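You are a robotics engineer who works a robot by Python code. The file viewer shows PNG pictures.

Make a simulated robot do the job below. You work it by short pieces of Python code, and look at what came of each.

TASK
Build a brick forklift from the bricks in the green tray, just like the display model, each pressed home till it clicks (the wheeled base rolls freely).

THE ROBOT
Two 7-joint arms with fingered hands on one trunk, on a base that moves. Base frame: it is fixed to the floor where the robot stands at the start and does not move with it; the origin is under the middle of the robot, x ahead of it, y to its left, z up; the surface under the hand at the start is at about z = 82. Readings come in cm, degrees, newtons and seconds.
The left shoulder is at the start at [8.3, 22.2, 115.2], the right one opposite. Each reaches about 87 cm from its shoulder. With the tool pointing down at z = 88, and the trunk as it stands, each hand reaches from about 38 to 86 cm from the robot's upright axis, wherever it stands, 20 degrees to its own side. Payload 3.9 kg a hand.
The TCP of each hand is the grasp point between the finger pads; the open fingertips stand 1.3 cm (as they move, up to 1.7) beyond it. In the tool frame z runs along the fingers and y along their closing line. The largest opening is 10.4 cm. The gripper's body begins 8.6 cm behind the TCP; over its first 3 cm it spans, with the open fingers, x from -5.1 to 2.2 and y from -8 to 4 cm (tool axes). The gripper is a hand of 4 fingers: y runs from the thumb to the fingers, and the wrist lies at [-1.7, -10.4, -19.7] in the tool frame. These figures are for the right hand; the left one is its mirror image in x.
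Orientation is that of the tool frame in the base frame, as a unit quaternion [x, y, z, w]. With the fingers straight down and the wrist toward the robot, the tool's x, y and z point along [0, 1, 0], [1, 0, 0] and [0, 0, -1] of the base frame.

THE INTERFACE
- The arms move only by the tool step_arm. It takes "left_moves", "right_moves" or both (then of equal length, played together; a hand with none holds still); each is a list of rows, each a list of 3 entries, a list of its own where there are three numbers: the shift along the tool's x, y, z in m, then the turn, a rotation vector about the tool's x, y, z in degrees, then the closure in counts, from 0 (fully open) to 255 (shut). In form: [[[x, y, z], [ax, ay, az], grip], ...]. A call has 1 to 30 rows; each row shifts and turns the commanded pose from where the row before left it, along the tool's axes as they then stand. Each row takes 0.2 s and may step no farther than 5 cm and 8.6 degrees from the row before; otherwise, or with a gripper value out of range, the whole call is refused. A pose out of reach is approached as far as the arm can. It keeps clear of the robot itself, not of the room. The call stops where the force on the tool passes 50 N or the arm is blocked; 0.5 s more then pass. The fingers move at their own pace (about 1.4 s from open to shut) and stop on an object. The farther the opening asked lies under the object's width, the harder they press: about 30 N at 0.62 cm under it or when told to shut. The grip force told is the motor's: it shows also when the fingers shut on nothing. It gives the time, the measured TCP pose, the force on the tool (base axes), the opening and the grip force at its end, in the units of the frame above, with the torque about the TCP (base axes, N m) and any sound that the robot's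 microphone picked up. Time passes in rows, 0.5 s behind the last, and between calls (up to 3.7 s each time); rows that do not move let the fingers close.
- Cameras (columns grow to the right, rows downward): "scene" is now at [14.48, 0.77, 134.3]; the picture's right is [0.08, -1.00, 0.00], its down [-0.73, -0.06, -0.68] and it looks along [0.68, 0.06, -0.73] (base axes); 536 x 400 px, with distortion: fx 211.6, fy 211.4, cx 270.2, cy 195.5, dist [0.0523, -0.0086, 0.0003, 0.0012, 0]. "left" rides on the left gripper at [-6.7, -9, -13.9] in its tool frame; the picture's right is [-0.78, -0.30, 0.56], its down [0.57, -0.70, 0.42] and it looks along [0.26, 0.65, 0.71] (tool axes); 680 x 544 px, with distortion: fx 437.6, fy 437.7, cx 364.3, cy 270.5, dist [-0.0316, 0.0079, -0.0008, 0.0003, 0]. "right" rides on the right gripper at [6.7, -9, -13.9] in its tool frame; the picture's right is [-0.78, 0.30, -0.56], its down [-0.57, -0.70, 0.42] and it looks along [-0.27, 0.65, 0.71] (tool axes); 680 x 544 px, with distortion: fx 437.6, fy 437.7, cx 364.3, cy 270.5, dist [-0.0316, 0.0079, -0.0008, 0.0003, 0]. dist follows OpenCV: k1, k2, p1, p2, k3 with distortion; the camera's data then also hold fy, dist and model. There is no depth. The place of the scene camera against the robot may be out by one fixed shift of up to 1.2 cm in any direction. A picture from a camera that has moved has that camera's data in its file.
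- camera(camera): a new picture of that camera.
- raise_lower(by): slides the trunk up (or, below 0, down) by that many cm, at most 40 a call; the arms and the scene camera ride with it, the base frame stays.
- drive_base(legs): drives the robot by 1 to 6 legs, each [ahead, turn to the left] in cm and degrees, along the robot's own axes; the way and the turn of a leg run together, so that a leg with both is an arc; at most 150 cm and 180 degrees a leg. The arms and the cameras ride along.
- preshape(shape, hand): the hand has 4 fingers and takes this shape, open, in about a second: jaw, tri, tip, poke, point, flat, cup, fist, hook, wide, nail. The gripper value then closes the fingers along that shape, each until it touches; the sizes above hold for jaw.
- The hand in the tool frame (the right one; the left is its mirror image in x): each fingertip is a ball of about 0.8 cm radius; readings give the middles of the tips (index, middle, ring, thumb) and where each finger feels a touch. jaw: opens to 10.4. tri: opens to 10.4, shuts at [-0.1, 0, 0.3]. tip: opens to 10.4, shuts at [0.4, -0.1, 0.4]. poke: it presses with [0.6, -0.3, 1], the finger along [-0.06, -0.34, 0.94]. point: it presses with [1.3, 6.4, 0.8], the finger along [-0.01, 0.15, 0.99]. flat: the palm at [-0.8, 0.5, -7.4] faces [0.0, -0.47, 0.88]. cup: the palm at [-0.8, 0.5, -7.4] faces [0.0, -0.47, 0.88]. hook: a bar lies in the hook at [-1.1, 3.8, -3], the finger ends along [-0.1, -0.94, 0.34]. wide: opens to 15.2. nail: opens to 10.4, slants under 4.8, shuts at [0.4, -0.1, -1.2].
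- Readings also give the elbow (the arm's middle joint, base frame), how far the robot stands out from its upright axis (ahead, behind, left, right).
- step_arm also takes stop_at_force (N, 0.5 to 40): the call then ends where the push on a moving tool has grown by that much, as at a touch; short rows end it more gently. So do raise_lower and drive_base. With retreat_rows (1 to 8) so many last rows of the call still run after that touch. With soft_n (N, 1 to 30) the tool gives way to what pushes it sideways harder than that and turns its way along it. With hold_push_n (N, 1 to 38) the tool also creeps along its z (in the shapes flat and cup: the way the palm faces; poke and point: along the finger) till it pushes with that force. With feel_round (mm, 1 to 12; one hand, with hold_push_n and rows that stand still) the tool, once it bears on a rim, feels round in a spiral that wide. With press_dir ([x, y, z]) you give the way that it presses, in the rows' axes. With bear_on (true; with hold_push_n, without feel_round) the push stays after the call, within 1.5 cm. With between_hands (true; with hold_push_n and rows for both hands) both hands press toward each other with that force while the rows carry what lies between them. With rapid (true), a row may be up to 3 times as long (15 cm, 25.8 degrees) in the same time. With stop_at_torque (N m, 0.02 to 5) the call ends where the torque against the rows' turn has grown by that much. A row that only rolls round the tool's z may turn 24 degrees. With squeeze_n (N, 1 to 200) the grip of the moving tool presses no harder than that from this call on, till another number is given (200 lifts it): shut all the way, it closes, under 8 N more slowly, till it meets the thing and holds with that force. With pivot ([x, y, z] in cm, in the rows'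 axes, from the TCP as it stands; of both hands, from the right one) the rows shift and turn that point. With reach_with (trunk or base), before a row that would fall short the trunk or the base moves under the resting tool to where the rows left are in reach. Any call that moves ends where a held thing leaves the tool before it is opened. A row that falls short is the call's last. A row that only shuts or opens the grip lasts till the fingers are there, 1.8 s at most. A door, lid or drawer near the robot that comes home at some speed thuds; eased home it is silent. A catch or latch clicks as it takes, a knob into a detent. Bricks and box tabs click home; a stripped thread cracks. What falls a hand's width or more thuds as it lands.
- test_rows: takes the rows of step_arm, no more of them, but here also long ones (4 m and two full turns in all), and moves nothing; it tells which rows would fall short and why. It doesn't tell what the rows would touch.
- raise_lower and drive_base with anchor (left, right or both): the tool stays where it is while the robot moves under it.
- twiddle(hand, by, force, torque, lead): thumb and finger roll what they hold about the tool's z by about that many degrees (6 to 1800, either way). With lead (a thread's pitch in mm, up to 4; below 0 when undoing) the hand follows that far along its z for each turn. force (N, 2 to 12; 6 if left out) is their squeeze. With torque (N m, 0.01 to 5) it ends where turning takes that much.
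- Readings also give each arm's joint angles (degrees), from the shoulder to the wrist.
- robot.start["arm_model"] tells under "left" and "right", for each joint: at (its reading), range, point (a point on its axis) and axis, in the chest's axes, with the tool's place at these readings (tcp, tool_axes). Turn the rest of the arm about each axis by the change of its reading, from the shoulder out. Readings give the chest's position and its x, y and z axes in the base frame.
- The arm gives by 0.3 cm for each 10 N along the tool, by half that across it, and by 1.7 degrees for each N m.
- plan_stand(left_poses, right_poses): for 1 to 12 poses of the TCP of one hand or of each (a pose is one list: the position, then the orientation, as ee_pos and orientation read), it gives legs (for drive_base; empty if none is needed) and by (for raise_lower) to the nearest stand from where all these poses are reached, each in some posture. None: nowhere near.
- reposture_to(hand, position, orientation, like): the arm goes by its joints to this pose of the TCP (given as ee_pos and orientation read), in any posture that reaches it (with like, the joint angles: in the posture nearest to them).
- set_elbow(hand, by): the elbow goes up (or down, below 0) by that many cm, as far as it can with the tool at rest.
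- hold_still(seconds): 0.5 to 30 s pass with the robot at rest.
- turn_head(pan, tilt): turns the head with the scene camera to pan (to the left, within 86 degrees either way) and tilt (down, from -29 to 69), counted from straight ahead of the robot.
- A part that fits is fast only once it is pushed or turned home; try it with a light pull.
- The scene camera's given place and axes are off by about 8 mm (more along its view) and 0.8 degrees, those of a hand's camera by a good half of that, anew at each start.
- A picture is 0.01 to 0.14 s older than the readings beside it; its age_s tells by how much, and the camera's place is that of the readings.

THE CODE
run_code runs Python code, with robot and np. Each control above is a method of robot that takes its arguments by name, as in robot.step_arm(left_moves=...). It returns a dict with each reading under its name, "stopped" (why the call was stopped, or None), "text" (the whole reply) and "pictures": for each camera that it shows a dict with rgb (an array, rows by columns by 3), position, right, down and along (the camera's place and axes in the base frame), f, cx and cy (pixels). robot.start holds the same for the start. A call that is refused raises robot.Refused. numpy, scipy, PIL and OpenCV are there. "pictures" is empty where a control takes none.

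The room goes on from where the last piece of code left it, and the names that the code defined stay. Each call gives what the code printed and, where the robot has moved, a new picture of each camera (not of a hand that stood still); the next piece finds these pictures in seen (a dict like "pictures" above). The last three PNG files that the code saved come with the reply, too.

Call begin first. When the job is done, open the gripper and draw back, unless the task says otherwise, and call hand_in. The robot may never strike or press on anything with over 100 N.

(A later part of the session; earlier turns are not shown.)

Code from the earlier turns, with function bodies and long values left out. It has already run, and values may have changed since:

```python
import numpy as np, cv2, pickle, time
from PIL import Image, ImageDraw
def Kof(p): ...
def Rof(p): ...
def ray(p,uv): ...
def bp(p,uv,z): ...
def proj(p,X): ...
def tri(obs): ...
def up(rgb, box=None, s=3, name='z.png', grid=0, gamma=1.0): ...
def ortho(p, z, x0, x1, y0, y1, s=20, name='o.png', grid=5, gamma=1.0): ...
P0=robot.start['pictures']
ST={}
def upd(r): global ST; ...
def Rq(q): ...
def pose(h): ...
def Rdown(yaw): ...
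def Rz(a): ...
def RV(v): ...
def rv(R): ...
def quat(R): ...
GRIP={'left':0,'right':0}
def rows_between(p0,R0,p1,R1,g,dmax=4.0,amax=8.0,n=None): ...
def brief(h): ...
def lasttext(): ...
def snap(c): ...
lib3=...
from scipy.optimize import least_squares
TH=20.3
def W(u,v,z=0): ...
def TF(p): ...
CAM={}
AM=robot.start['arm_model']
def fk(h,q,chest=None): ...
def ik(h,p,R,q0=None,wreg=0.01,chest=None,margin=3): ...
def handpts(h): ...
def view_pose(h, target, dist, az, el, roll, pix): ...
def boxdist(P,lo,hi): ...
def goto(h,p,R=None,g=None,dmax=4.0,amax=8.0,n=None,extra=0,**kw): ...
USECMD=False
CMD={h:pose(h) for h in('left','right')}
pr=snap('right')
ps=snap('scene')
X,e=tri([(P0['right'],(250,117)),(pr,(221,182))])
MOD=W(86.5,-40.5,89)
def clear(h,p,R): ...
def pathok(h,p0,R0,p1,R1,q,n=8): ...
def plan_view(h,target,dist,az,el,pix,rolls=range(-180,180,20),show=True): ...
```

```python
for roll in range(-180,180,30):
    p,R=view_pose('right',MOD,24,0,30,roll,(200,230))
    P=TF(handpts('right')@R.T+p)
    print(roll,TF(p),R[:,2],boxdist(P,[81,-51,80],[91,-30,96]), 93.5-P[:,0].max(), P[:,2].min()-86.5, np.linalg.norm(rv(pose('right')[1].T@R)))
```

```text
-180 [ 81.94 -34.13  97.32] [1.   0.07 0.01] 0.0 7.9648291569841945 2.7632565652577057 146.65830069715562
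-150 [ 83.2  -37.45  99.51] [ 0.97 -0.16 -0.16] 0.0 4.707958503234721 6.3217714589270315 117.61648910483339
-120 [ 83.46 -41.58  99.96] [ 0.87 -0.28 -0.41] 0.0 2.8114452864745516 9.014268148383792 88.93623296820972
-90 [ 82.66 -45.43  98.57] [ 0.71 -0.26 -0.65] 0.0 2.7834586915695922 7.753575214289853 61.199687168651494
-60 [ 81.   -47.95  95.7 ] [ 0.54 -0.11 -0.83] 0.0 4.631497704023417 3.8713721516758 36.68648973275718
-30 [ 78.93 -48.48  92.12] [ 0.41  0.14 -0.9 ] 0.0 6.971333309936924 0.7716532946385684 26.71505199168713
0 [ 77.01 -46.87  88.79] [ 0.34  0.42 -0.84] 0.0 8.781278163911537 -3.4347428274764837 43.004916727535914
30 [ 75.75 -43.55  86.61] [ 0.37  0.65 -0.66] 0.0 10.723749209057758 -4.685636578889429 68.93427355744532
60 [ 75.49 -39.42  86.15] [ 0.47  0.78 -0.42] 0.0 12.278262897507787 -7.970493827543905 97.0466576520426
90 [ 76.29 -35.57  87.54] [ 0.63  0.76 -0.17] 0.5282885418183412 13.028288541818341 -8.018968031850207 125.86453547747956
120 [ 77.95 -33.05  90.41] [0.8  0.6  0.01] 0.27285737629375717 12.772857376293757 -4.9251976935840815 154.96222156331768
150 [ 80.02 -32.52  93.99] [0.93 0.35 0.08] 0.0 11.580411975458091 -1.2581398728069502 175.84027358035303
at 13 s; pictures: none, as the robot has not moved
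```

```python
r=upd(robot.preshape(shape='fist',hand='right')); brief('right'); print(ST['right_fingertips'])
SPAN={'fist':([-5.1,-5.2,-12.9],[2.9,4.2,-1])}
def handpts(h):
    lo,hi=SPAN.get(ST[h+'_shape'],([-5.1,-8,-12.9],[2.9,7.5,1.3]))
    P=np.array([[x,y,z] for x in np.linspace(lo[0],hi[0],3) for y in np.linspace(lo[1],hi[1],5) for z in np.linspace(lo[2],hi[2],5)])
    cube=np.array([[x,y,z] for x in(-1,1) for y in(-1,1) for z in(-1,1)])
    P=np.r_[P,np.array([6.7,-9,-13.9])+2.5*cube,np.array([-1.7,-10.4,-19.7])+4*cube]
    if h=='left': P=P*[-1,1,1]
    return P
for dist,el,pix in [(26,15,(150,260)),(24,30,(150,260)),(23,45,(150,260)),(24,70,(150,260))]:
    print(dist,el); o=plan_view('right',MOD,dist,0,el,pix)
```

```text
right t 14.8 p [ 63.89 -20.7  110.92] yaw 20.0 z [0.0, 0.0, -1.0] F [0.3, 0.1, 0.1] M [0.0, 0.0, 0.02] w 0.0 gf 0.1 stop None
[[0.81, -0.59, -5.2], [-1.04, -0.69, -5.42], [-2.94, -0.97, -5.85], [2.33, 2.01, -2.06]]
26 15
-140 [ 78.41 -36.86  99.48] ang 115 c 2.2 c2 2.2 e 0.90 [ 130.   20. -144.   99. -161.   51. -126.] [ 39.55 -42.81 134.05]
-120 [ 78.61 -39.82 100.22] ang 98 c 2.3 c2 2.3 e 1.43 [ 131.   25. -144.  101. -161.   54. -109.] [ 39.45 -45.15 134.74]
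-100 [ 78.53 -42.87  99.93] ang 81 c 3.1 c2 3.1 e 1.88 [ 129.   30. -144.  102. -161.   56.  -93.] [ 39.58 -47.62 134.79]
-80 [ 78.19 -45.63  98.65] ang 66 c 3.3 c2 3.3 e 2.21 [ 127.   34. -144.  102. -161.   59.  -76.] [ 39.93 -49.85 134.17]
-60 [ 77.62 -47.78  96.54] ang 55 c 3.0 c2 3.0 e 2.34 [ 124.   37. -144.  103. -161.   62.  -57.] [ 40.52 -51.58 132.98]
-40 [ 76.9  -49.04  93.84] ang 48 c 2.1 c2 2.1 e 2.25 [ 120.   38. -144.  102. -161.   65.  -38.] [ 41.36 -52.6  131.29]
24 30
-120 [ 83.51 -39.82 100.88] ang 92 c 2.1 c2 2.1 e 0.05 [ 106.   52. -108.   85. -143.   33. -169.] [ 40.88 -59.96 127.23]
-100 [ 83.36 -42.87 100.62] ang 74 c 2.6 c2 2.6 e 0.03 [  83.   60.  -78.   88. -148.   40. -169.] [ 39.51 -65.7  119.36]
-80 [ 82.7  -45.63  99.47] ang 57 c 2.0 c2 2.0 e 0.00 [  62.   59.  -52.   90. -154.   46. -164.] [ 37.4  -68.04 111.91]
23 45
24 70
60 [ 75.32 -41.18  94.  ] ang 96 c 3.0 c2 3.0 e 0.01 [  63.   41.  -39.   70. -127.   98.  -56.] [ 41.4  -61.33 108.94]
80 [ 75.6  -38.13  94.11] ang 116 c 2.8 c2 2.8 e 0.01 [  63.   36.  -37.   68. -128.  101.  -35.] [ 42.2  -59.04 108.05]
at 15 s; pictures: scene, right
```

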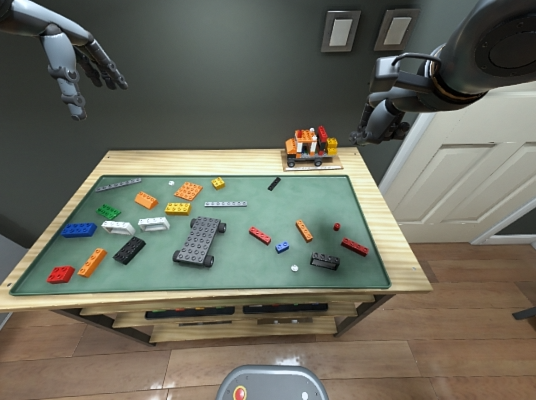

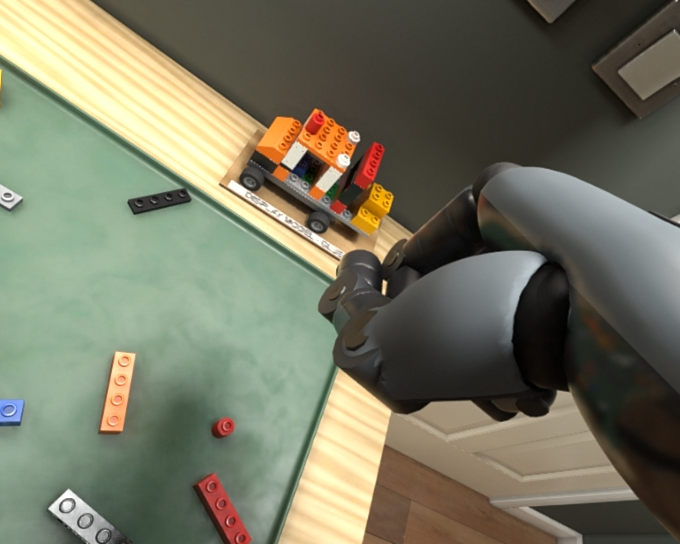

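```python
def best_view(h,target,dist,az,el,pixs=[(150,260),(170,150),(280,120),(400,100),(150,400)],cmin=2.5):
    p0,R0=pose(h); c=[]
    for pix in pixs:
        for roll in range(-180,180,15):
            p,R=view_pose(h,target,dist,az,el,roll,pix)
            cl=clear(h,p,R); ang=np.linalg.norm(rv(R0.T@R))
            if cl>=cmin and ang<130: c.append((ang-4*min(cl,5),pix,roll,p,R))
    c.sort(key=lambda t:t[0])
    for s,pix,roll,p,R in c[:12]:
        c2,e,q=pathok(h,p0,R0,p,R,ST[h+'_joint angles'])
        if c2>=cmin-0.3 and e<0.3:
            print('view',pix,roll,TF(p),'c %.1f e %.2f'%(c2,e),q.round(0),TF(fk(h,q)[2][3])); return p,R
    print('none of',len(c)); return None
v=best_view('right',MOD,25,0,25)
if v:
    goto('right',*v); brief('right'); print(v[0]); m1=snap('right')
    uv=proj(m1,MOD).astype(int); up(m1['rgb'],(uv[0]-170,uv[1]-140,uv[0]+170,uv[1]+170),3.5,'a.png',gamma=0.8)
```

```text
view (150, 400) -60 [ 81.41 -43.46  99.58] c 3.0 e 0.11 [  38.   51.  -27.   96. -161.   29. -162.] [ 32.69 -68.52 102.31]
right t 17.1 p [ 91.53 -12.55  99.43] yaw 58.7 z [0.748, 0.193, -0.635] F [0.2, 1.2, -0.3] M [0.0, 0.01, -0.03] w 0.0 gf 0.1 stop None
[ 91.43 -12.52  99.58]
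at 17 s; pictures: scene, right, a.png
```

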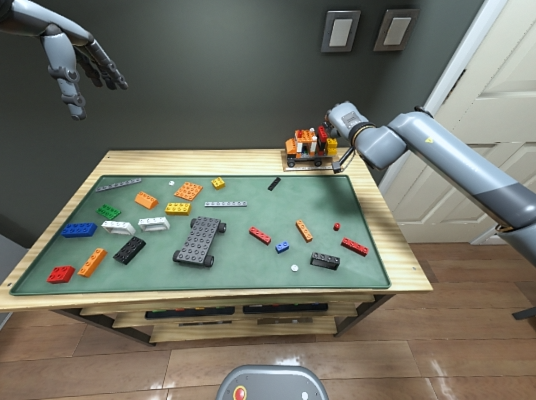

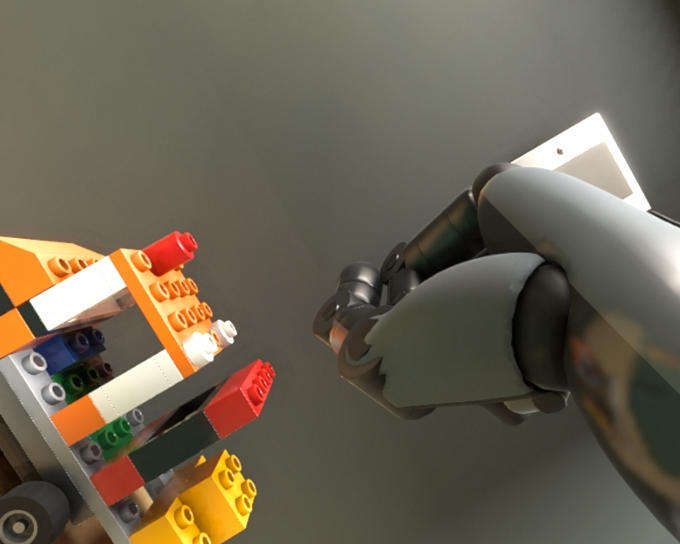

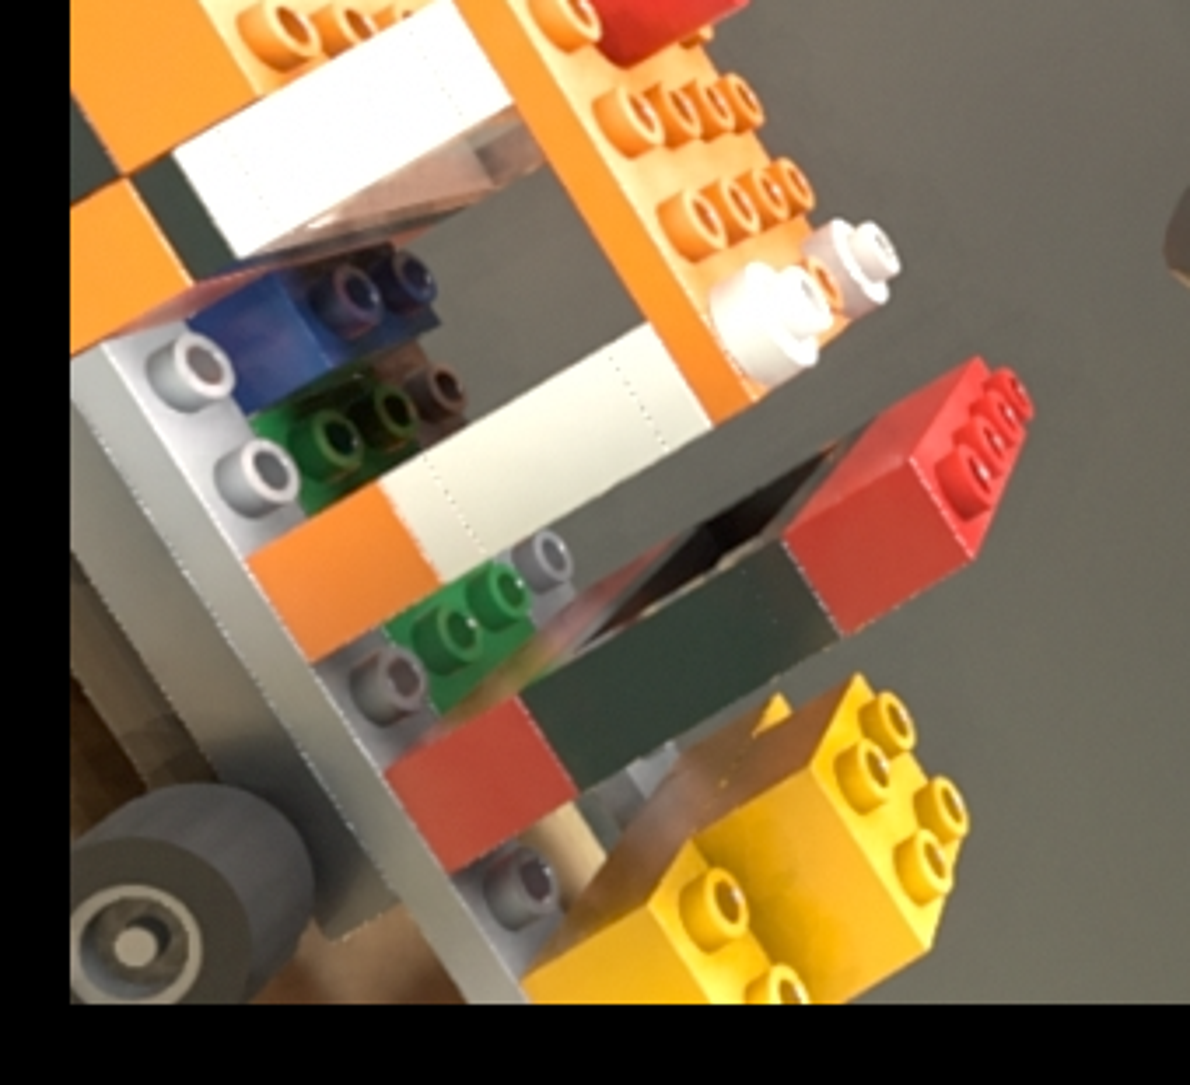

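```python
def virt(p,target,half=10,N=900,name='v.png',gamma=0.8,upv=(0,0,1)):
    o=np.asarray(p['position'],float); d=np.asarray(target)-o; L=np.linalg.norm(d); d/=L
    r=np.cross(d,upv); r/=np.linalg.norm(r); dn=np.cross(d,r)
    f=N/2*L/half
    q={'position':o,'right':r,'down':dn,'along':d,'f':f,'fy':f,'cx':(N-1)/2,'cy':(N-1)/2,'dist':np.zeros(5)}
    xx,yy=np.meshgrid(np.arange(N),np.arange(N))
    P=o+d+((xx.ravel()-q['cx'])/f)[:,None]*r+((yy.ravel()-q['cy'])/f)[:,None]*dn
    uv=proj(p,P).reshape(N,N,2).astype(np.float32)
    a=cv2.remap(np.asarray(p['rgb']).astype(np.uint8),uv[...,0],uv[...,1],cv2.INTER_CUBIC)
    a=(255*(a/255.)**gamma).astype(np.uint8); q['rgb']=a
    if name: Image.fromarray(a).save(name)
    return q
MV=[m1]
goto('right',W(72,-46,104)); 
for i,(dist,az,el) in enumerate([(29,0,12),(29,45,35),(30,5,68)]):
    v=best_view('right',MOD,dist,az,el,pixs=[(190,270),(200,180),(290,140)])
    if v:
        goto('right',*v); brief('right'); m=snap('right'); MV.append(m); virt(m,MOD,11,name='abc'[i]+'.png')
```

```text
none of 25
view (200, 180) -60 [ 85.68 -53.9   98.53] c 2.5 e 0.22 [ 111.   47. -144.   53. -150.  -34. -105.] [ 41.27 -58.46 128.06]
right t 20.0 p [ 90.15 -19.35 101.66] yaw 67.8 z [0.633, 0.203, -0.747] F [-0.4, 0.0, 0.3] M [0.02, 0.0, 0.04] w 0.0 gf 0.0 stop None
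view (190, 270) -30 [ 82.34 -48.48 102.02] c 5.3 e 0.03 [  93.   51.  -88.   46.  -82.   62. -165.] [ 42.07 -60.8  122.41]
right t 22.2 p [ 94.11 -16.76 102.11] yaw 19.7 z [-0.121, -0.051, -0.991] F [0.0, -1.1, 0.5] M [-0.02, -0.03, 0.04] w 0.0 gf 0.0 stop None
at 22 s; pictures: scene, right, b.png, c.png
```

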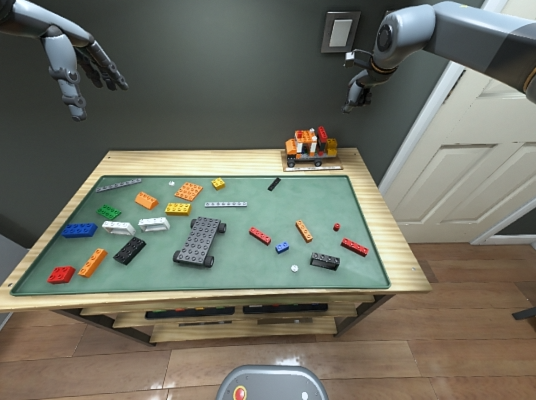

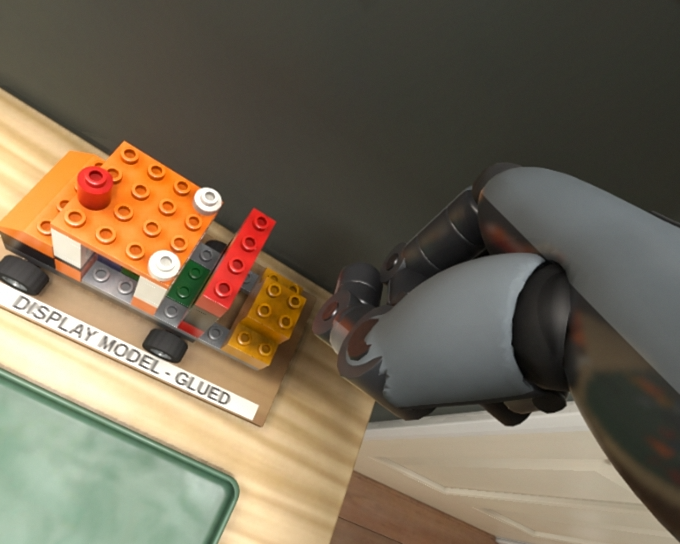

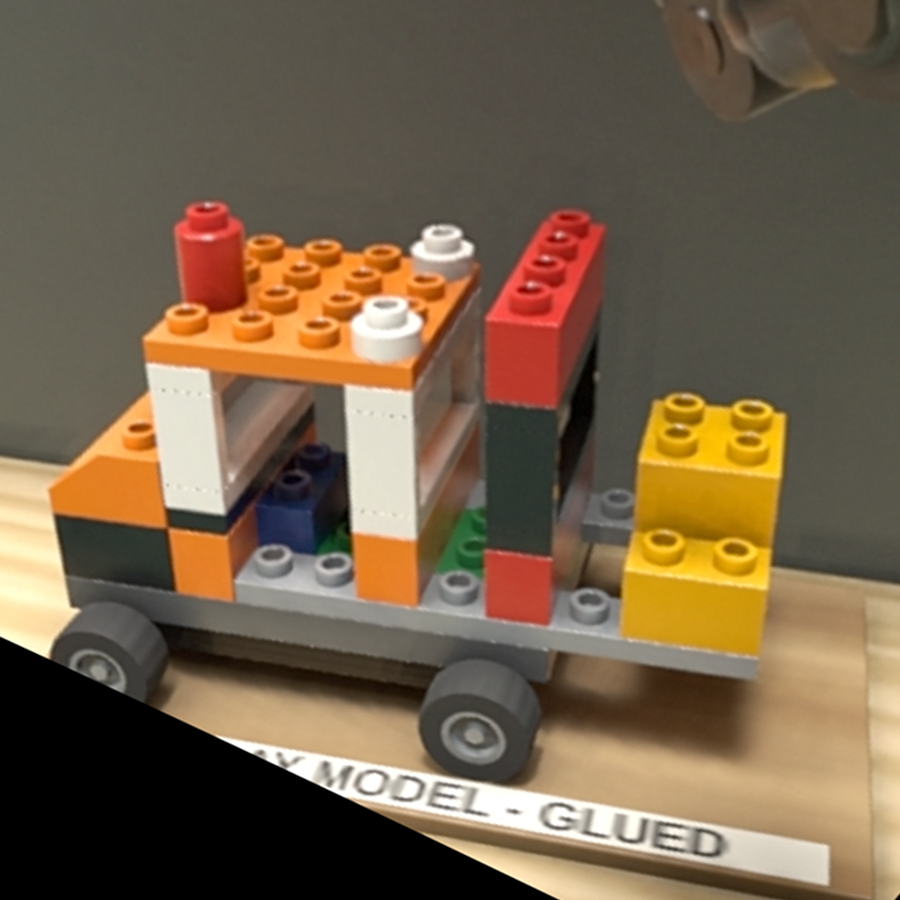

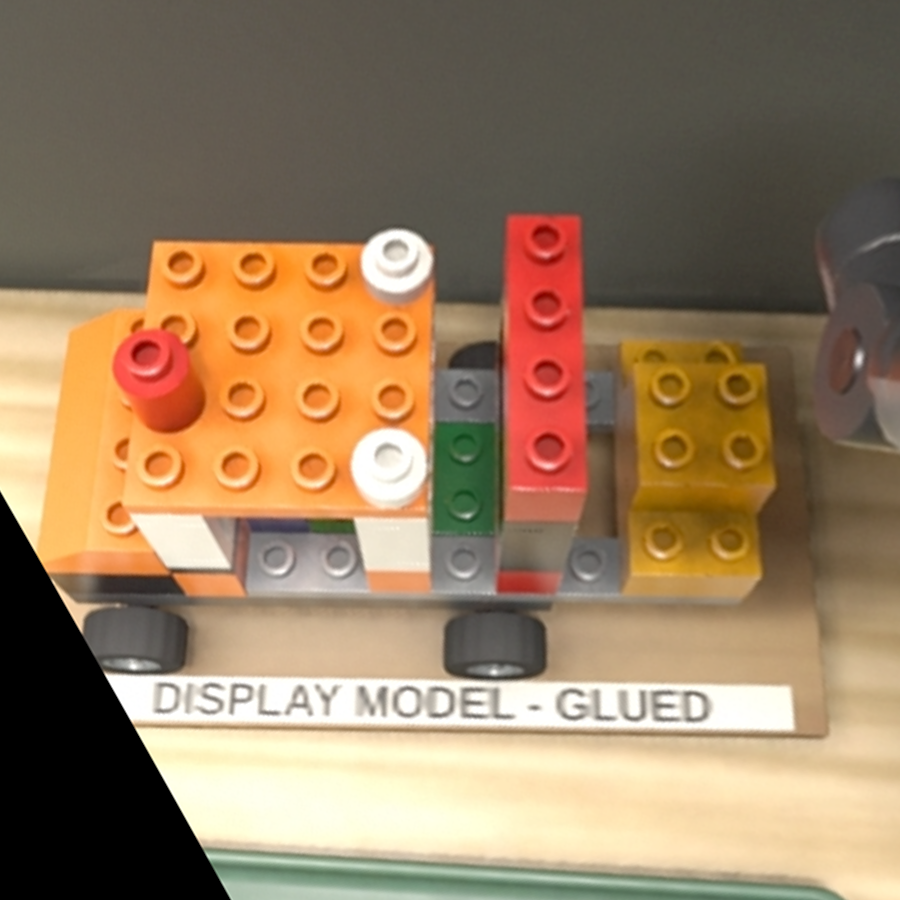

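```python
goto('right',W(74,-42,106),Rdown(20))
v=best_view('right',MOD,30,-45,35,pixs=[(190,270),(200,180),(290,140)])
if v:
    goto('right',*v); brief('right'); m=snap('right'); MV.append(m); virt(m,MOD,11,name='a.png')
goto('right',W(66,-36,106),Rdown(20)); brief('right'); m=snap('right'); MV.append(m)
for m in [pr]+MV:
    t,R=m['tcp']; print(R.T@(m['position']-t), rv((R.T@Rof(m))@CAM['right'][1].T), m['position'],m['age_s'])
for i in range(3):
    upd(robot.hold_still(seconds=0.5)); brief('right'); print(snap('right')['position'],ST['chest position'])
```

```text
view (290, 140) -60 [ 71.4  -37.61  96.11] c 4.4 e 0.01 [ 105.   36. -101.   70. -106.   88. -100.] [ 43.91 -52.44 125.62]
right t 24.7 p [ 79.94 -10.5   96.31] yaw -11.5 z [-0.011, -0.343, -0.939] F [0.2, 0.0, -0.3] M [-0.01, -0.01, 0.03] w 0.0 gf 0.1 stop None
right t 26.3 p [ 74.42 -10.64 106.09] yaw 20.0 z [-0.004, 0.001, -1.0] F [0.6, -0.8, 0.1] M [-0.02, 0.04, 0.02] w 0.0 gf 0.0 stop None
[  6.72  -8.87 -13.77] [-0.34 -0.04 -0.28] [ 53.52 -17.33 124.64] 0.034
[  6.77  -8.89 -13.88] [-0.14 -0.04 -0.12] [ 74.04 -15.95  99.66] 0.053
[  6.92  -8.85 -13.68] [-0.2  -0.29 -0.12] [ 73.74 -25.38 104.43] 0.027
[  6.63  -9.11 -13.84] [-0.09  0.   -0.21] [ 85.05 -12.86 116.98] 0.032
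[  6.86  -8.95 -13.94] [-0.23 -0.14 -0.24] [ 72.77   2.36 106.54] 0.029
[  6.6   -8.83 -13.7 ] [-0.18 -0.13 -0.22] [ 63.93  -7.46 119.84] 0.028
right t 26.8 p [ 74.28 -10.86 106.1 ] yaw 20.0 z [-0.003, -0.0, -1.0] F [0.9, -0.3, -0.1] M [-0.01, 0.01, 0.0] w 0.0 gf 0.2 stop None
[ 63.74  -7.58 119.85] [16.14, -22.26, 114.84]
right t 27.3 p [ 74.28 -10.87 106.1 ] yaw 20.0 z [-0.003, -0.0, -1.0] F [0.0, 0.1, -0.4] M [0.0, 0.01, 0.02] w 0.0 gf 0.1 stop None
[ 63.74  -7.6  119.86] [16.14, -22.28, 114.84]
right t 27.8 p [ 74.28 -10.88 106.1 ] yaw 20.0 z [-0.003, -0.0, -1.0] F [-0.1, -0.2, -0.3] M [0.04, 0.0, 0.0] w 0.0 gf 0.1 stop None
[ 63.74  -7.61 119.86] [16.14, -22.29, 114.84]
at 28 s; pictures: scene, right, a.png
```

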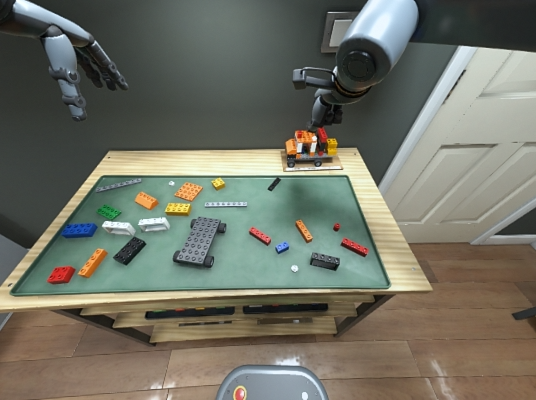

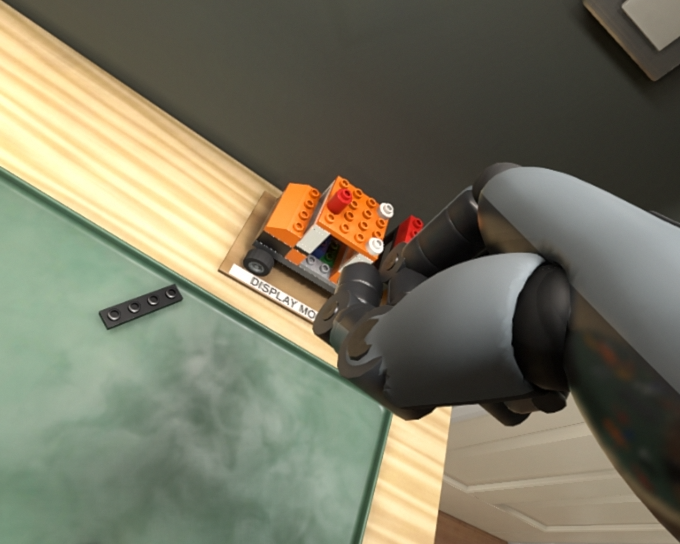

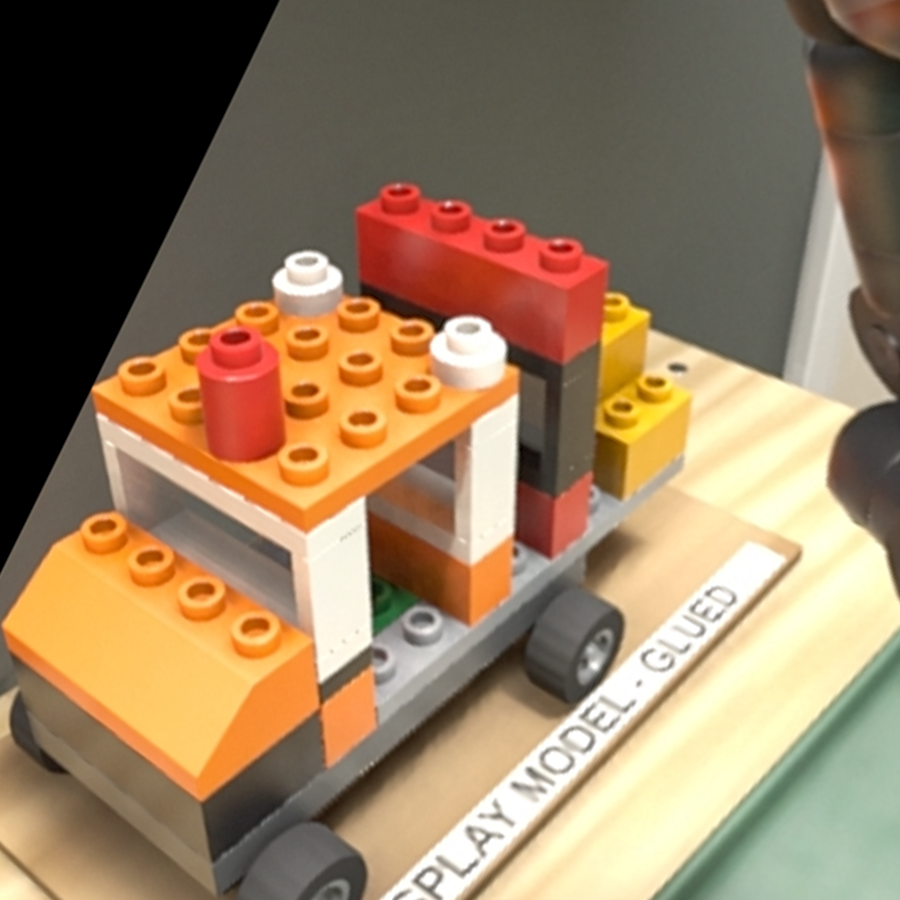

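```python
goto('right',W(52,-44,108),Rdown(40))
r=upd(robot.drive_base(legs=[[0,-67],[-18.9,0],[0,63]]))
upd(robot.hold_still(seconds=1.5))
print(ST['text'])
```

```text
clock: 38.0
left_ee_pos: [44.21, 37.58, 116.16]
left_orientation: [0.593, 0.806, 0.0, 0.0]
left_wrist_force: [0.4, 0.4, 0.5]
left_mean force: [0.15, -0.06, 0.08]
left_moment: [-0.05, -0.02, 0.0]
left_gripper_width: 10.37
left_grasp_force: 0.1
left_shape: jaw
left_fingertips: [[-1.24, 5.9, 0.26], [1.15, 5.97, 0.38], [3.47, 6.04, 0.01], [0.02, -6.04, 0.09]]
left_joint angles: [39.6, 86.0, -5.4, 120.7, 81.4, -90.4, 42.0]
left_elbow: [4.93, 44.02, 116.96]
right_ee_pos: [50.71, -12.07, 108.05]
right_orientation: [0.444, 0.896, 0.001, 0.0]
right_wrist_force: [0.3, -0.5, -0.8]
right_mean force: [-0.05, -0.14, 0.11]
right_moment: [0.03, 0.03, -0.02]
right_gripper_width: 0.0
right_grasp_force: 0.0
right_shape: fist
right_fingertips: [[0.82, -0.49, -5.52], [-1.07, -0.71, -5.52], [-3.0, -1.0, -6.05], [2.1, 1.7, -1.9]]
right_joint angles: [104.2, 104.3, -85.6, 128.2, -82.1, 58.8, -150.9]
right_elbow: [30.17, -51.07, 126.69]
trunk travel left (down, up): [-60.0, 34.0]
robot x, y, heading: [2.65, -8.59, 17.4]
stands out: [60.9, 23.9, 56.9, 56.3]
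chest position: [3.26, -8.77, 114.72]
chest axes: [[0.9547, 0.2975, -0.0001], [-0.2975, 0.9547, 0.0], [0.0001, 0.0001, 1.0]]
head pan, tilt: [0.0, 48.1]
at 38 s; pictures: scene, right, left
```

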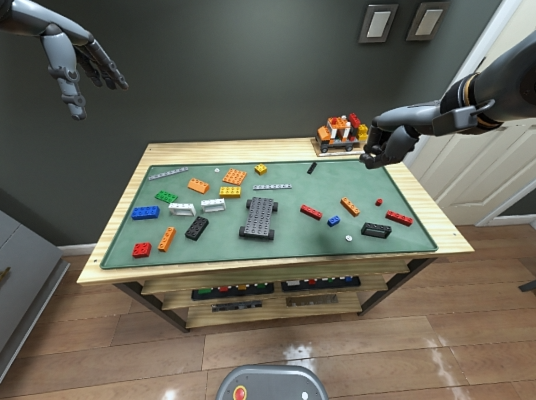

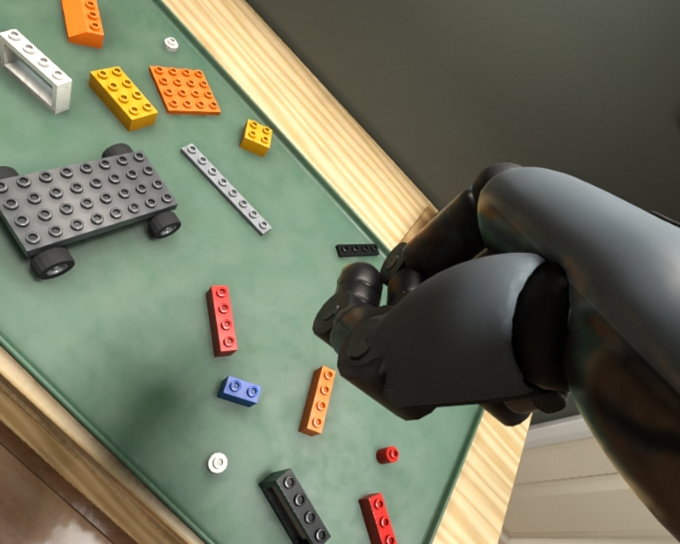

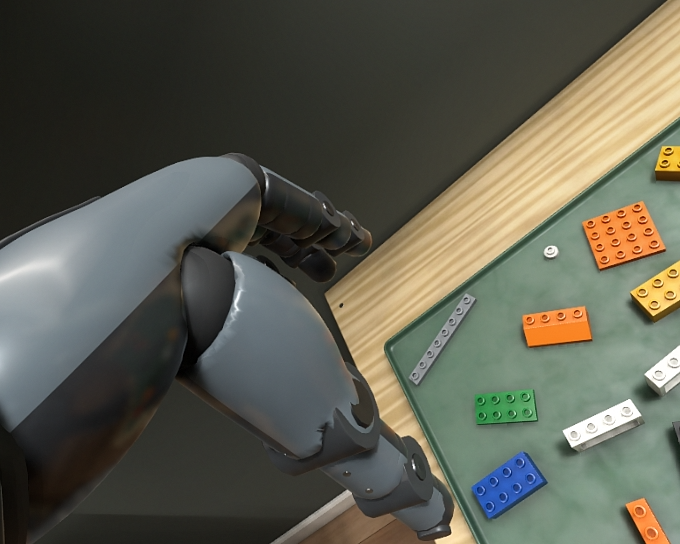

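```python
C=np.array(ST['chest axes']).T; c0=np.array(ST['chest position'])
for dz in (-8,0,10):
  for h,sg in (('right',1),('left',-1)):
    print(dz,h)
    for dirn in (1,-1):
        q=np.array(robot.start[h+'_joint angles'])
        for yaw in (np.arange(0,200,30) if dirn==1 else np.arange(-30,-100,-30)):
            ch=(c0+[0,0,dz],C)
            q,e=ik(h,np.array([52,10,88.]),Rdown(10+sg*yaw),q,chest=ch)
            print('   ',sg*yaw,'e %.2f'%e,q.round(0),'elbow z %.0f'%fk(h,q,ch)[2][3][2])
```

```text
-8 right
    0 e 0.03 [  71.   35.  -54.  104. -136.   99. -103.] elbow z 103
    30 e 0.02 [  66.   43.  -52.  106. -126.   79. -133.] elbow z 102
    60 e 0.17 [  71.   51.  -61.  100. -101.   59. -169.] elbow z 106
    90 e 6.90 [ 113.   54. -111.  108.  -91.   21. -169.] elbow z 122
    120 e 0.08 [ 134.   19. -144.   77. -149.  -60. -106.] elbow z 127
    150 e 0.02 [ 127.   14. -139.   62. -161.  -80. -121.] elbow z 124
    180 e 1.45 [ 125.    4. -144.   51. -161.  -95. -143.] elbow z 121
    -30 e 0.05 [  81.   28.  -63.   92. -131.  112.  -74.] elbow z 106
    -60 e 0.03 [  97.   23.  -81.   75. -106.  112.  -46.] elbow z 113
    -90 e 0.03 [105.  16. -95.  58. -81. 112. -26.] elbow z 115
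-8 left
    0 e 0.04 [ 51.  45. -52. 128.  36. -94.  70.] elbow z 96
    -30 e 0.02 [ 47.  51. -45. 127.  52. -77.  38.] elbow z 97
    -60 e 0.03 [ 47.  49. -39. 120.  74. -73.  -0.] elbow z 97
    -90 e 0.02 [ 52.  43. -35. 107.  93. -84. -35.] elbow z 97
    -120 e 0.02 [  59.   35.  -36.   92.  102. -100.  -63.] elbow z 98
    -150 e 0.03 [  70.   31.  -46.   80.  110. -112.  -89.] elbow z 102
    -180 e 0.06 [  89.   31.  -73.   73.  124. -112. -121.] elbow z 110
    30 e 0.06 [  60.   39.  -60.  122.   37. -112.  101.] elbow z 98
    60 e 0.05 [  86.   41.  -80.  115.   68. -112.  141.] elbow z 110
    90 e 0.02 [  98.   34.  -88.  102.   92. -112.  167.] elbow z 115
0 right
    0 e 0.03 [  63.   33.  -59.  103. -144.   93. -102.] elbow z 107
    30 e 0.02 [  61.   42.  -58.  105. -134.   72. -131.] elbow z 107
    60 e 0.12 [  66.   49.  -67.   98. -107.   50. -169.] elbow z 111
    90 e 5.76 [ 115.   44. -126.  103.  -91.    5. -169.] elbow z 130
    120 e 0.07 [ 125.   15. -144.   74. -148.  -54. -111.] elbow z 131
    150 e 0.02 [ 119.    9. -141.   60. -161.  -74. -125.] elbow z 127
    180 e 2.77 [ 119.    3. -144.   54. -161.  -86. -146.] elbow z 126
    -30 e 0.04 [  67.   24.  -60.   92. -146.  111.  -77.] elbow z 107
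    -60 e 0.04 [  84.   18.  -76.   74. -120.  112.  -46.] elbow z 114
    -90 e 0.03 [ 91.  12. -87.  55. -97. 112. -25.] elbow z 116
0 left
    0 e 0.05 [ 41.  42. -57. 123.  24. -87.  68.] elbow z 100
    -30 e 0.03 [ 41.  50. -53. 124.  42. -68.  38.] elbow z 102
    -60 e 0.04 [ 43.  50. -48. 118.  69. -63.  -2.] elbow z 103
    -90 e 0.03 [ 48.  44. -44. 105.  90. -75. -40.] elbow z 103
    -120 e 0.02 [ 55.  36. -45.  90. 100. -92. -69.] elbow z 104
    -150 e 0.02 [  63.   28.  -49.   78.  102. -108.  -95.] elbow z 106
    -180 e 0.04 [  76.   26.  -67.   72.  110. -112. -123.] elbow z 111
    30 e 0.05 [  48.   34.  -62.  118.   22. -107.   97.] elbow z 100
    60 e 0.06 [  72.   36.  -80.  111.   53. -112.  140.] elbow z 110
    90 e 0.03 [  85.   30.  -87.   99.   80. -112.  168.] elbow z 115
10 right
    0 e 0.03 [  54.   30.  -64.   97. -155.   85. -100.] elbow z 112
    30 e 0.03 [  55.   39.  -66.   98. -143.   62. -128.] elbow z 114
    60 e 0.12 [  63.   44.  -76.   91. -113.   39. -169.] elbow z 118
    90 e 0.10 [ 114.   18. -140.   81. -142.  -24. -104.] elbow z 136
    120 e 0.02 [ 110.   13. -140.   67. -156.  -47. -112.] elbow z 133
    150 e 0.34 [ 106.    3. -144.   50. -161.  -70. -128.] elbow z 130
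    180 e 4.78 [ 109.    2. -144.   54. -161.  -73. -151.] elbow z 131
    -30 e 0.05 [  59.   20.  -65.   86. -155.  102.  -76.] elbow z 112
    -60 e 0.03 [  64.   11.  -65.   68. -146.  112.  -52.] elbow z 113
    -90 e 0.03 [  73.    4.  -72.   46. -124.  112.  -29.] elbow z 117
10 left
    0 e 0.05 [ 32.  37. -61. 113.  12. -76.  67.] elbow z 105
    -30 e 0.03 [ 36.  47. -62. 115.  31. -56.  39.] elbow z 109
    -60 e 0.05 [ 42.  49. -60. 110.  63. -49.  -5.] elbow z 112
    -90 e 0.04 [ 46.  43. -55.  98.  88. -64. -48.] elbow z 112
    -120 e 0.03 [ 53.  34. -55.  83.  98. -82. -79.] elbow z 112
    -150 e 0.03 [  61.   25.  -59.   69.   99.  -98. -105.] elbow z 114
    -180 e 0.02 [  66.   18.  -66.   62.   95. -109. -130.] elbow z 115
    30 e 0.06 [ 38.  30. -67. 108.  10. -96.  96.] elbow z 105
    60 e 0.06 [  48.   24.  -72.   99.   24. -112.  127.] elbow z 108
    90 e 0.05 [  68.   23.  -84.   90.   60. -112.  164.] elbow z 116
at 38 s; pictures: none, as the robot has not moved
```

```python
p=W(46,-34,112); R=Rdown(45)
q,e=ik('right',p,R,[41,70,-30,120,70,-75,25]); print(q,e)
r=upd(robot.reposture_to(hand='right',position=p.tolist(),orientation=quat(R),like=q.tolist()))
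brief('right'); print(ST['right_joint angles'],ST['right_elbow'],ST['chest position']); lasttext()
upd(robot.preshape(shape='fist',hand='left'))
```

```text
[ 31.36  76.12   3.4  134.71  87.82 -88.81  29.48] 0.024144142065887688
right t 43.7 p [ 54.91 -15.89 111.86] yaw 44.9 z [-0.004, 0.002, -1.0] F [0.3, 0.6, 0.8] M [0.01, -0.01, 0.01] w 0.0 gf 0.0 stop None
[30.7, 75.6, 3.9, 134.6, 87.5, -89.1, 29.2] [35.14, -50.11, 111.33] [3.16, -8.72, 114.94]
[]
at 45 s; pictures: scene, right, left
```

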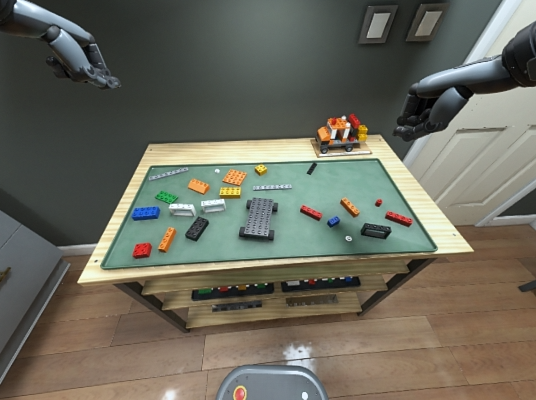

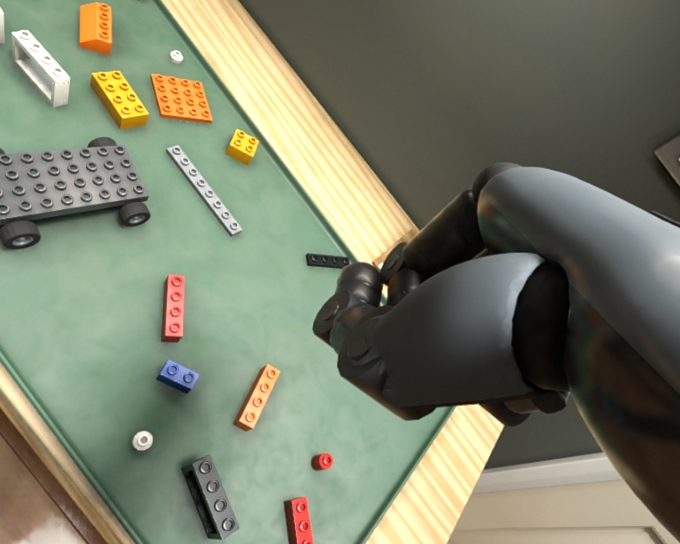

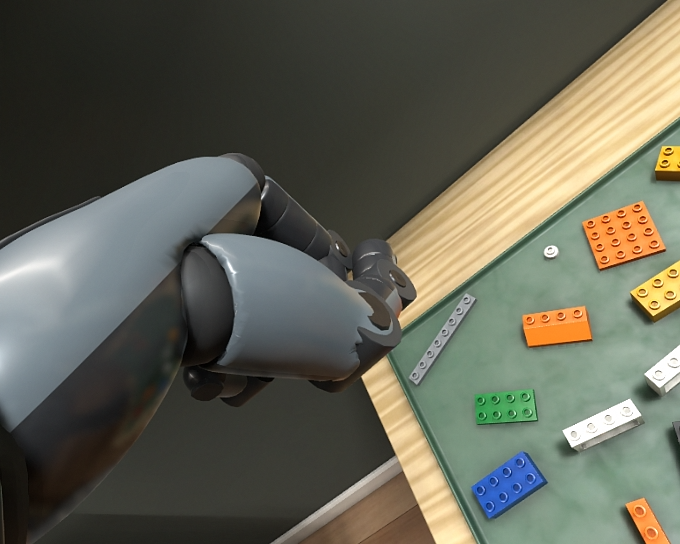

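```python
def look_pose(h,target,R,pix,z):
    c,Rc=CAM[h]; n=np.array([(pix[0]-364.3)/437.6,(pix[1]-270.5)/437.6,1]); d=R@Rc@n
    cz=z+(R@c)[2]; t=(target[2]-cz)/d[2]
    return np.asarray(target)-d*t-R@c
def still(s=0.5): return upd(robot.hold_still(seconds=s))
BC=np.array([52,10,85.6])
CALP={'right':[],'left':[]}
def calviews(h):
    sg=1 if h=='right' else -1
    for yaw,tx,ty,z,pix in [(60,0,0,100,(190,250)),(40,0,0,91.5,(180,260)),(5,0,0,93,(200,330)),(-25,0,0,93,(200,250)),(20,15,0,96,(300,130)),(70,-15,0,92,(180,300)),(100,0,15,93,(200,380)),(130,0,0,93,(200,200)),(85,0,-15,95,(330,130))]:
        R=Rdown(12+sg*yaw)@RV([tx,sg*ty,0])
        if h=='left': pix=(728-pix[0]-25,pix[1])
        p=look_pose(h,BC,R,pix,z)
        q,e=ik(h,p,R)
        if e>0.3: print('skip',yaw,e); continue
        goto(h,p,R); still(1.0); m=snap(h); CALP[h].append(m); brief(h); print('   ',p,ST[h+'_joint angles'],ST[h+'_elbow'])
calviews('right')
def sheet(ps,name,cols=3,s=0.7):
    ims=[Image.fromarray(np.asarray(p['rgb'] if isinstance(p,dict) else p).astype(np.uint8)) for p in ps]
    ims=[i.resize((int(i.width*s),int(i.height*s)),Image.LANCZOS) for i in ims]
    w,hh=max(i.width for i in ims),max(i.height for i in ims); rows=(len(ims)+cols-1)//cols
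    S=Image.new('RGB',(w*cols,hh*rows))
    for k,i in enumerate(ims): S.paste(i,((k%cols)*w,(k//cols)*hh))
    S.save(name)
sheet(CALP['right'],'a.png')
```

```text
right t 47.8 p [ 58.07  -0.87 100.24] yaw 71.9 z [0.002, -0.0, -1.0] F [0.6, 0.8, -0.4] M [0.01, -0.02, 0.0] w 0.0 gf 0.1 stop None
    [ 58.02  -0.67 100.  ] [46.5, 54.4, -31.6, 119.8, 74.2, -76.6, 7.5] [41.77, -40.48, 106.43]
right t 49.9 p [57.26  3.06 91.47] yaw 52.1 z [0.008, -0.003, -1.0] F [0.8, -0.2, -0.6] M [-0.04, 0.01, 0.01] w 0.0 gf 0.1 stop None
    [57.22  2.98 91.5 ] [41.6, 46.7, -45.4, 120.4, 44.7, -73.4, 33.6] [41.04, -38.21, 101.96]
right t 52.3 p [53.07  4.39 92.91] yaw 17.2 z [-0.001, 0.008, -1.0] F [0.5, -0.3, -0.4] M [-0.01, -0.03, 0.0] w 0.0 gf 0.1 stop None
    [53.19  4.36 93.  ] [43.7, 35.1, -52.0, 124.3, 23.7, -100.4, 72.2] [40.9, -32.5, 98.93]
right t 54.5 p [45.97  3.12 93.05] yaw -13.2 z [-0.003, -0.005, -1.0] F [0.4, 0.1, 0.3] M [0.01, -0.01, -0.02] w 0.0 gf 0.0 stop None
    [45.95  3.1  93.  ] [71.4, 40.5, -75.7, 132.2, 49.6, -115.1, 129.2] [46.83, -29.37, 111.05]
skip 20 0.8049006642673293
right t 58.6 p [58.93  6.17 92.13] yaw 82.1 z [0.034, 0.258, -0.966] F [-0.3, -0.6, -0.6] M [-0.01, -0.03, 0.03] w 0.0 gf 0.0 stop None
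    [58.88  6.19 92.  ] [91.4, 65.3, -99.5, 113.1, 102.2, -14.4, -7.8] [44.26, -38.16, 121.96]
right t 61.7 p [57.51 13.56 92.87] yaw 112.0 z [-0.238, -0.095, -0.967] F [-0.3, -0.1, -0.5] M [-0.01, -0.04, -0.01] w 0.0 gf 0.0 stop None
    [57.55 13.42 93.  ] [86.7, 29.6, -76.3, 61.8, 129.5, -71.6, -47.9] [46.61, -21.49, 116.7]
skip 130 0.5308919117099777
right t 64.3 p [ 58.14 -10.33  95.02] yaw 97.1 z [0.251, 0.024, -0.968] F [-0.3, -0.2, 0.9] M [-0.01, 0.01, 0.02] w 0.0 gf 0.1 stop None
    [ 58.29 -10.22  95.  ] [82.2, 91.3, -84.6, 127.9, 106.2, -37.5, -37.4] [36.4, -48.47, 123.6]
at 64 s; pictures: scene, right, a.png
```

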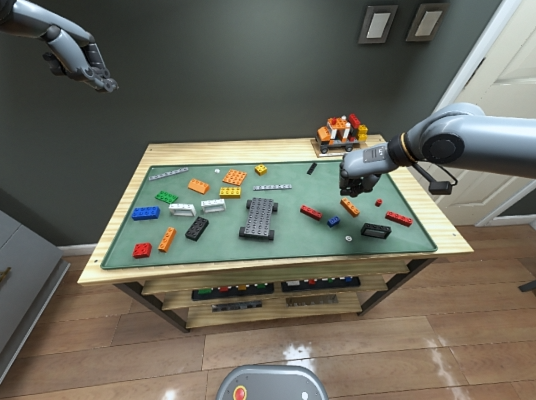

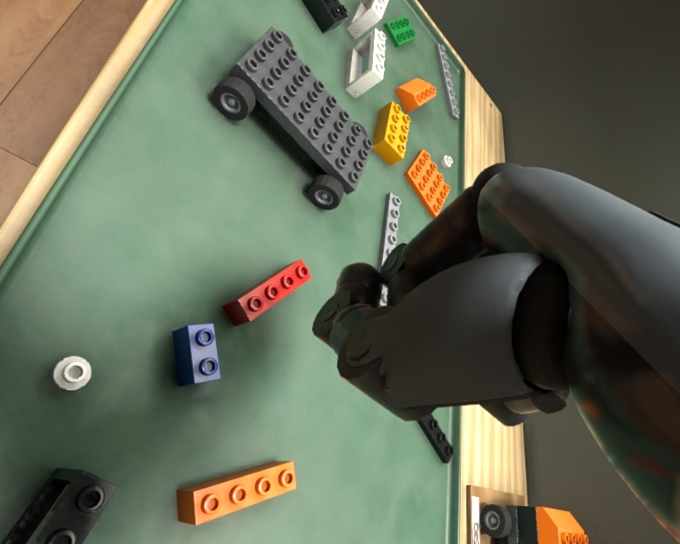

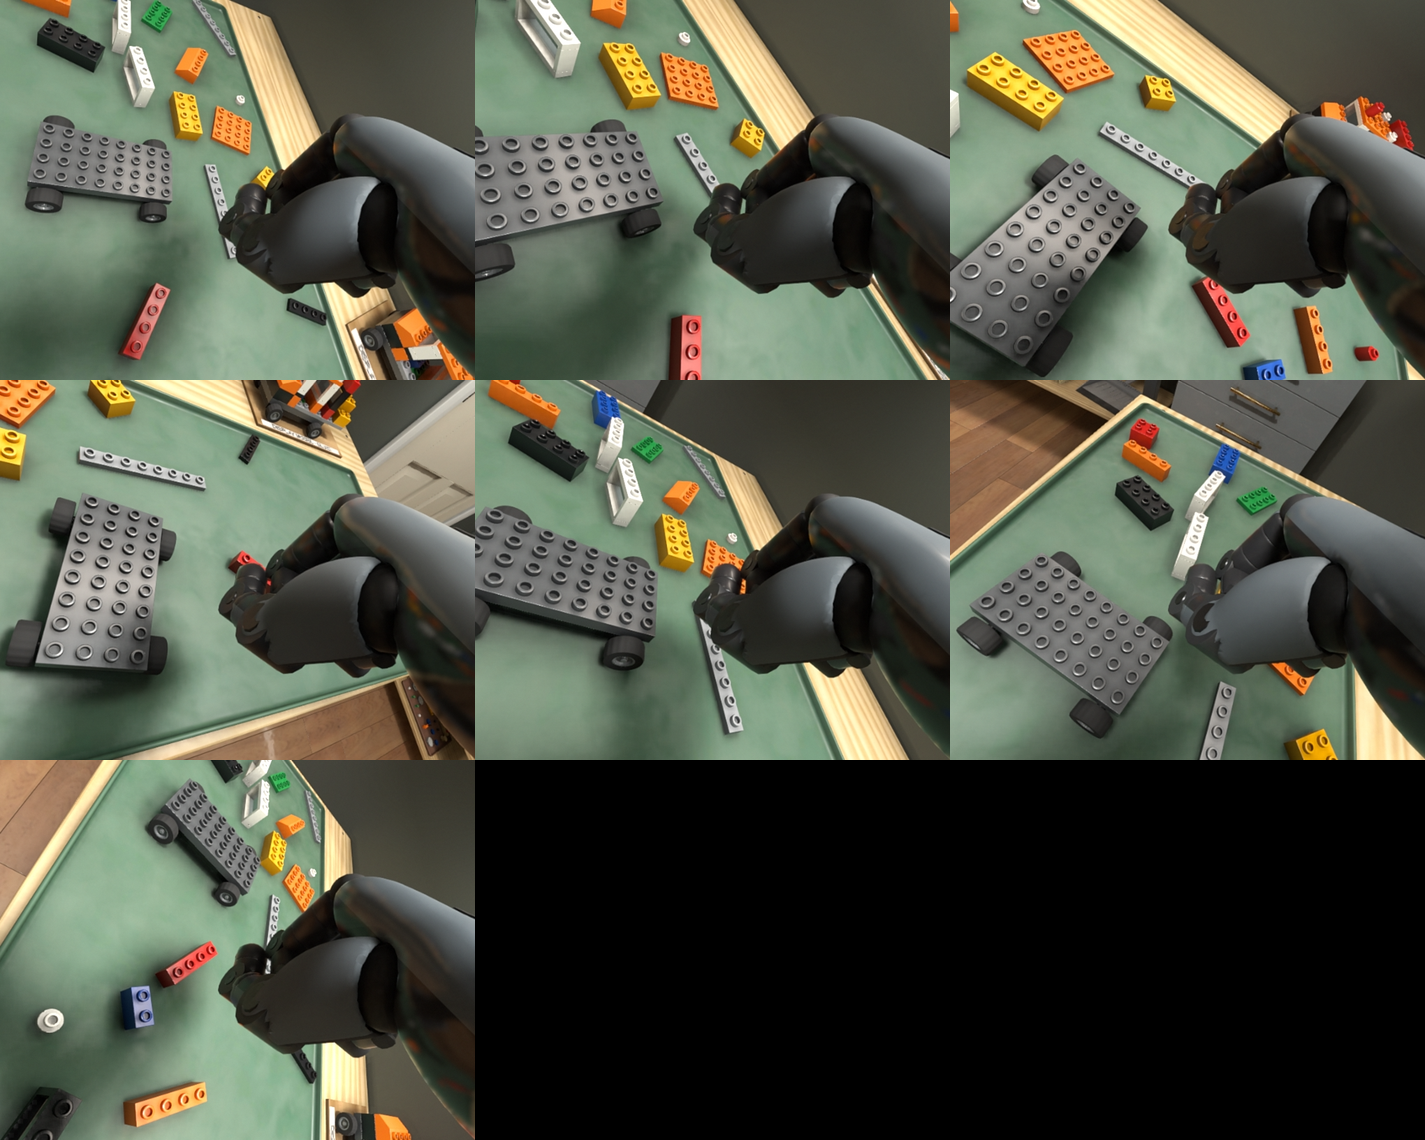

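```python
PARK={'right':(W(48,-42,104),Rdown(17+40)),'left':(W(48,24,104),Rdown(17-40))}
goto('right',*PARK['right']); still(1); CALP['right'].append(snap('right'))
goto('left',*PARK['left']); still(1); CALP['left'].append(snap('left'))
calviews('left')
goto('left',*PARK['left'])
sheet(CALP['left'],'a.png')
```

```text
left t 72.2 p [51.12 22.26 99.94] yaw -48.2 z [-0.003, 0.001, -1.0] F [1.4, -1.0, -0.3] M [0.02, 0.0, 0.03] w 0.0 gf 0.0 stop None
    [ 51.12  22.26 100.  ] [40.7, 56.8, -21.4, 114.5, 86.4, -81.2, -14.0] [14.51, 40.48, 105.65]
left t 74.4 p [52.59 17.94 91.65] yaw -28.0 z [-0.005, 0.001, -1.0] F [0.1, -0.7, 0.2] M [-0.01, 0.0, 0.01] w 0.0 gf 0.1 stop None
    [52.56 18.07 91.5 ] [34.2, 51.6, -34.0, 120.4, 58.1, -71.2, 12.7] [13.67, 38.55, 101.31]
left t 76.9 p [49.98 14.42 92.85] yaw 7.1 z [0.006, -0.002, -1.0] F [-0.4, -0.5, -0.1] M [0.0, -0.02, -0.02] w 0.0 gf 0.1 stop None
    [50.05 14.33 93.  ] [34.0, 44.1, -42.1, 130.2, 28.8, -91.0, 56.2] [15.18, 36.14, 98.76]
left t 79.2 p [43.46 12.13 92.79] yaw 36.8 z [-0.001, 0.003, -1.0] F [-0.3, 0.4, -0.8] M [-0.01, -0.03, 0.0] w 0.0 gf 0.1 stop None
    [43.47 12.23 93.  ] [44.7, 46.2, -58.5, 139.8, 27.3, -114.7, 98.8] [18.35, 36.61, 101.71]
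skip 20 1.7280589939037376
left t 83.1 p [55.29 16.85 92.11] yaw -57.7 z [0.137, -0.216, -0.967] F [0.4, -0.6, 1.0] M [-0.03, 0.02, -0.02] w 0.0 gf 0.1 stop None
    [55.21 16.61 92.  ] [49.7, 63.3, -47.3, 106.9, 105.6, -48.9, -35.3] [15.01, 41.32, 109.15]
left t 85.6 p [57.12  9.79 93.05] yaw -88.3 z [-0.258, -0.014, -0.966] F [0.4, 0.6, 0.3] M [-0.03, -0.01, -0.01] w 0.0 gf 0.1 stop None
    [57.17  9.77 93.  ] [72.8, 32.7, -54.7, 68.3, 113.2, -89.3, -52.3] [29.34, 29.87, 111.12]
skip 130 0.5878990528347486
left t 88.4 p [46.61 33.79 95.17] yaw -72.8 z [0.245, 0.081, -0.966] F [-0.6, -0.5, -0.3] M [-0.03, -0.01, 0.02] w 0.0 gf 0.0 stop None
    [46.65 33.8  95.  ] [40.5, 87.4, -36.4, 110.9, 118.6, -60.9, -68.1] [5.08, 44.21, 116.39]
at 91 s; pictures: scene, right, left, a.png
```

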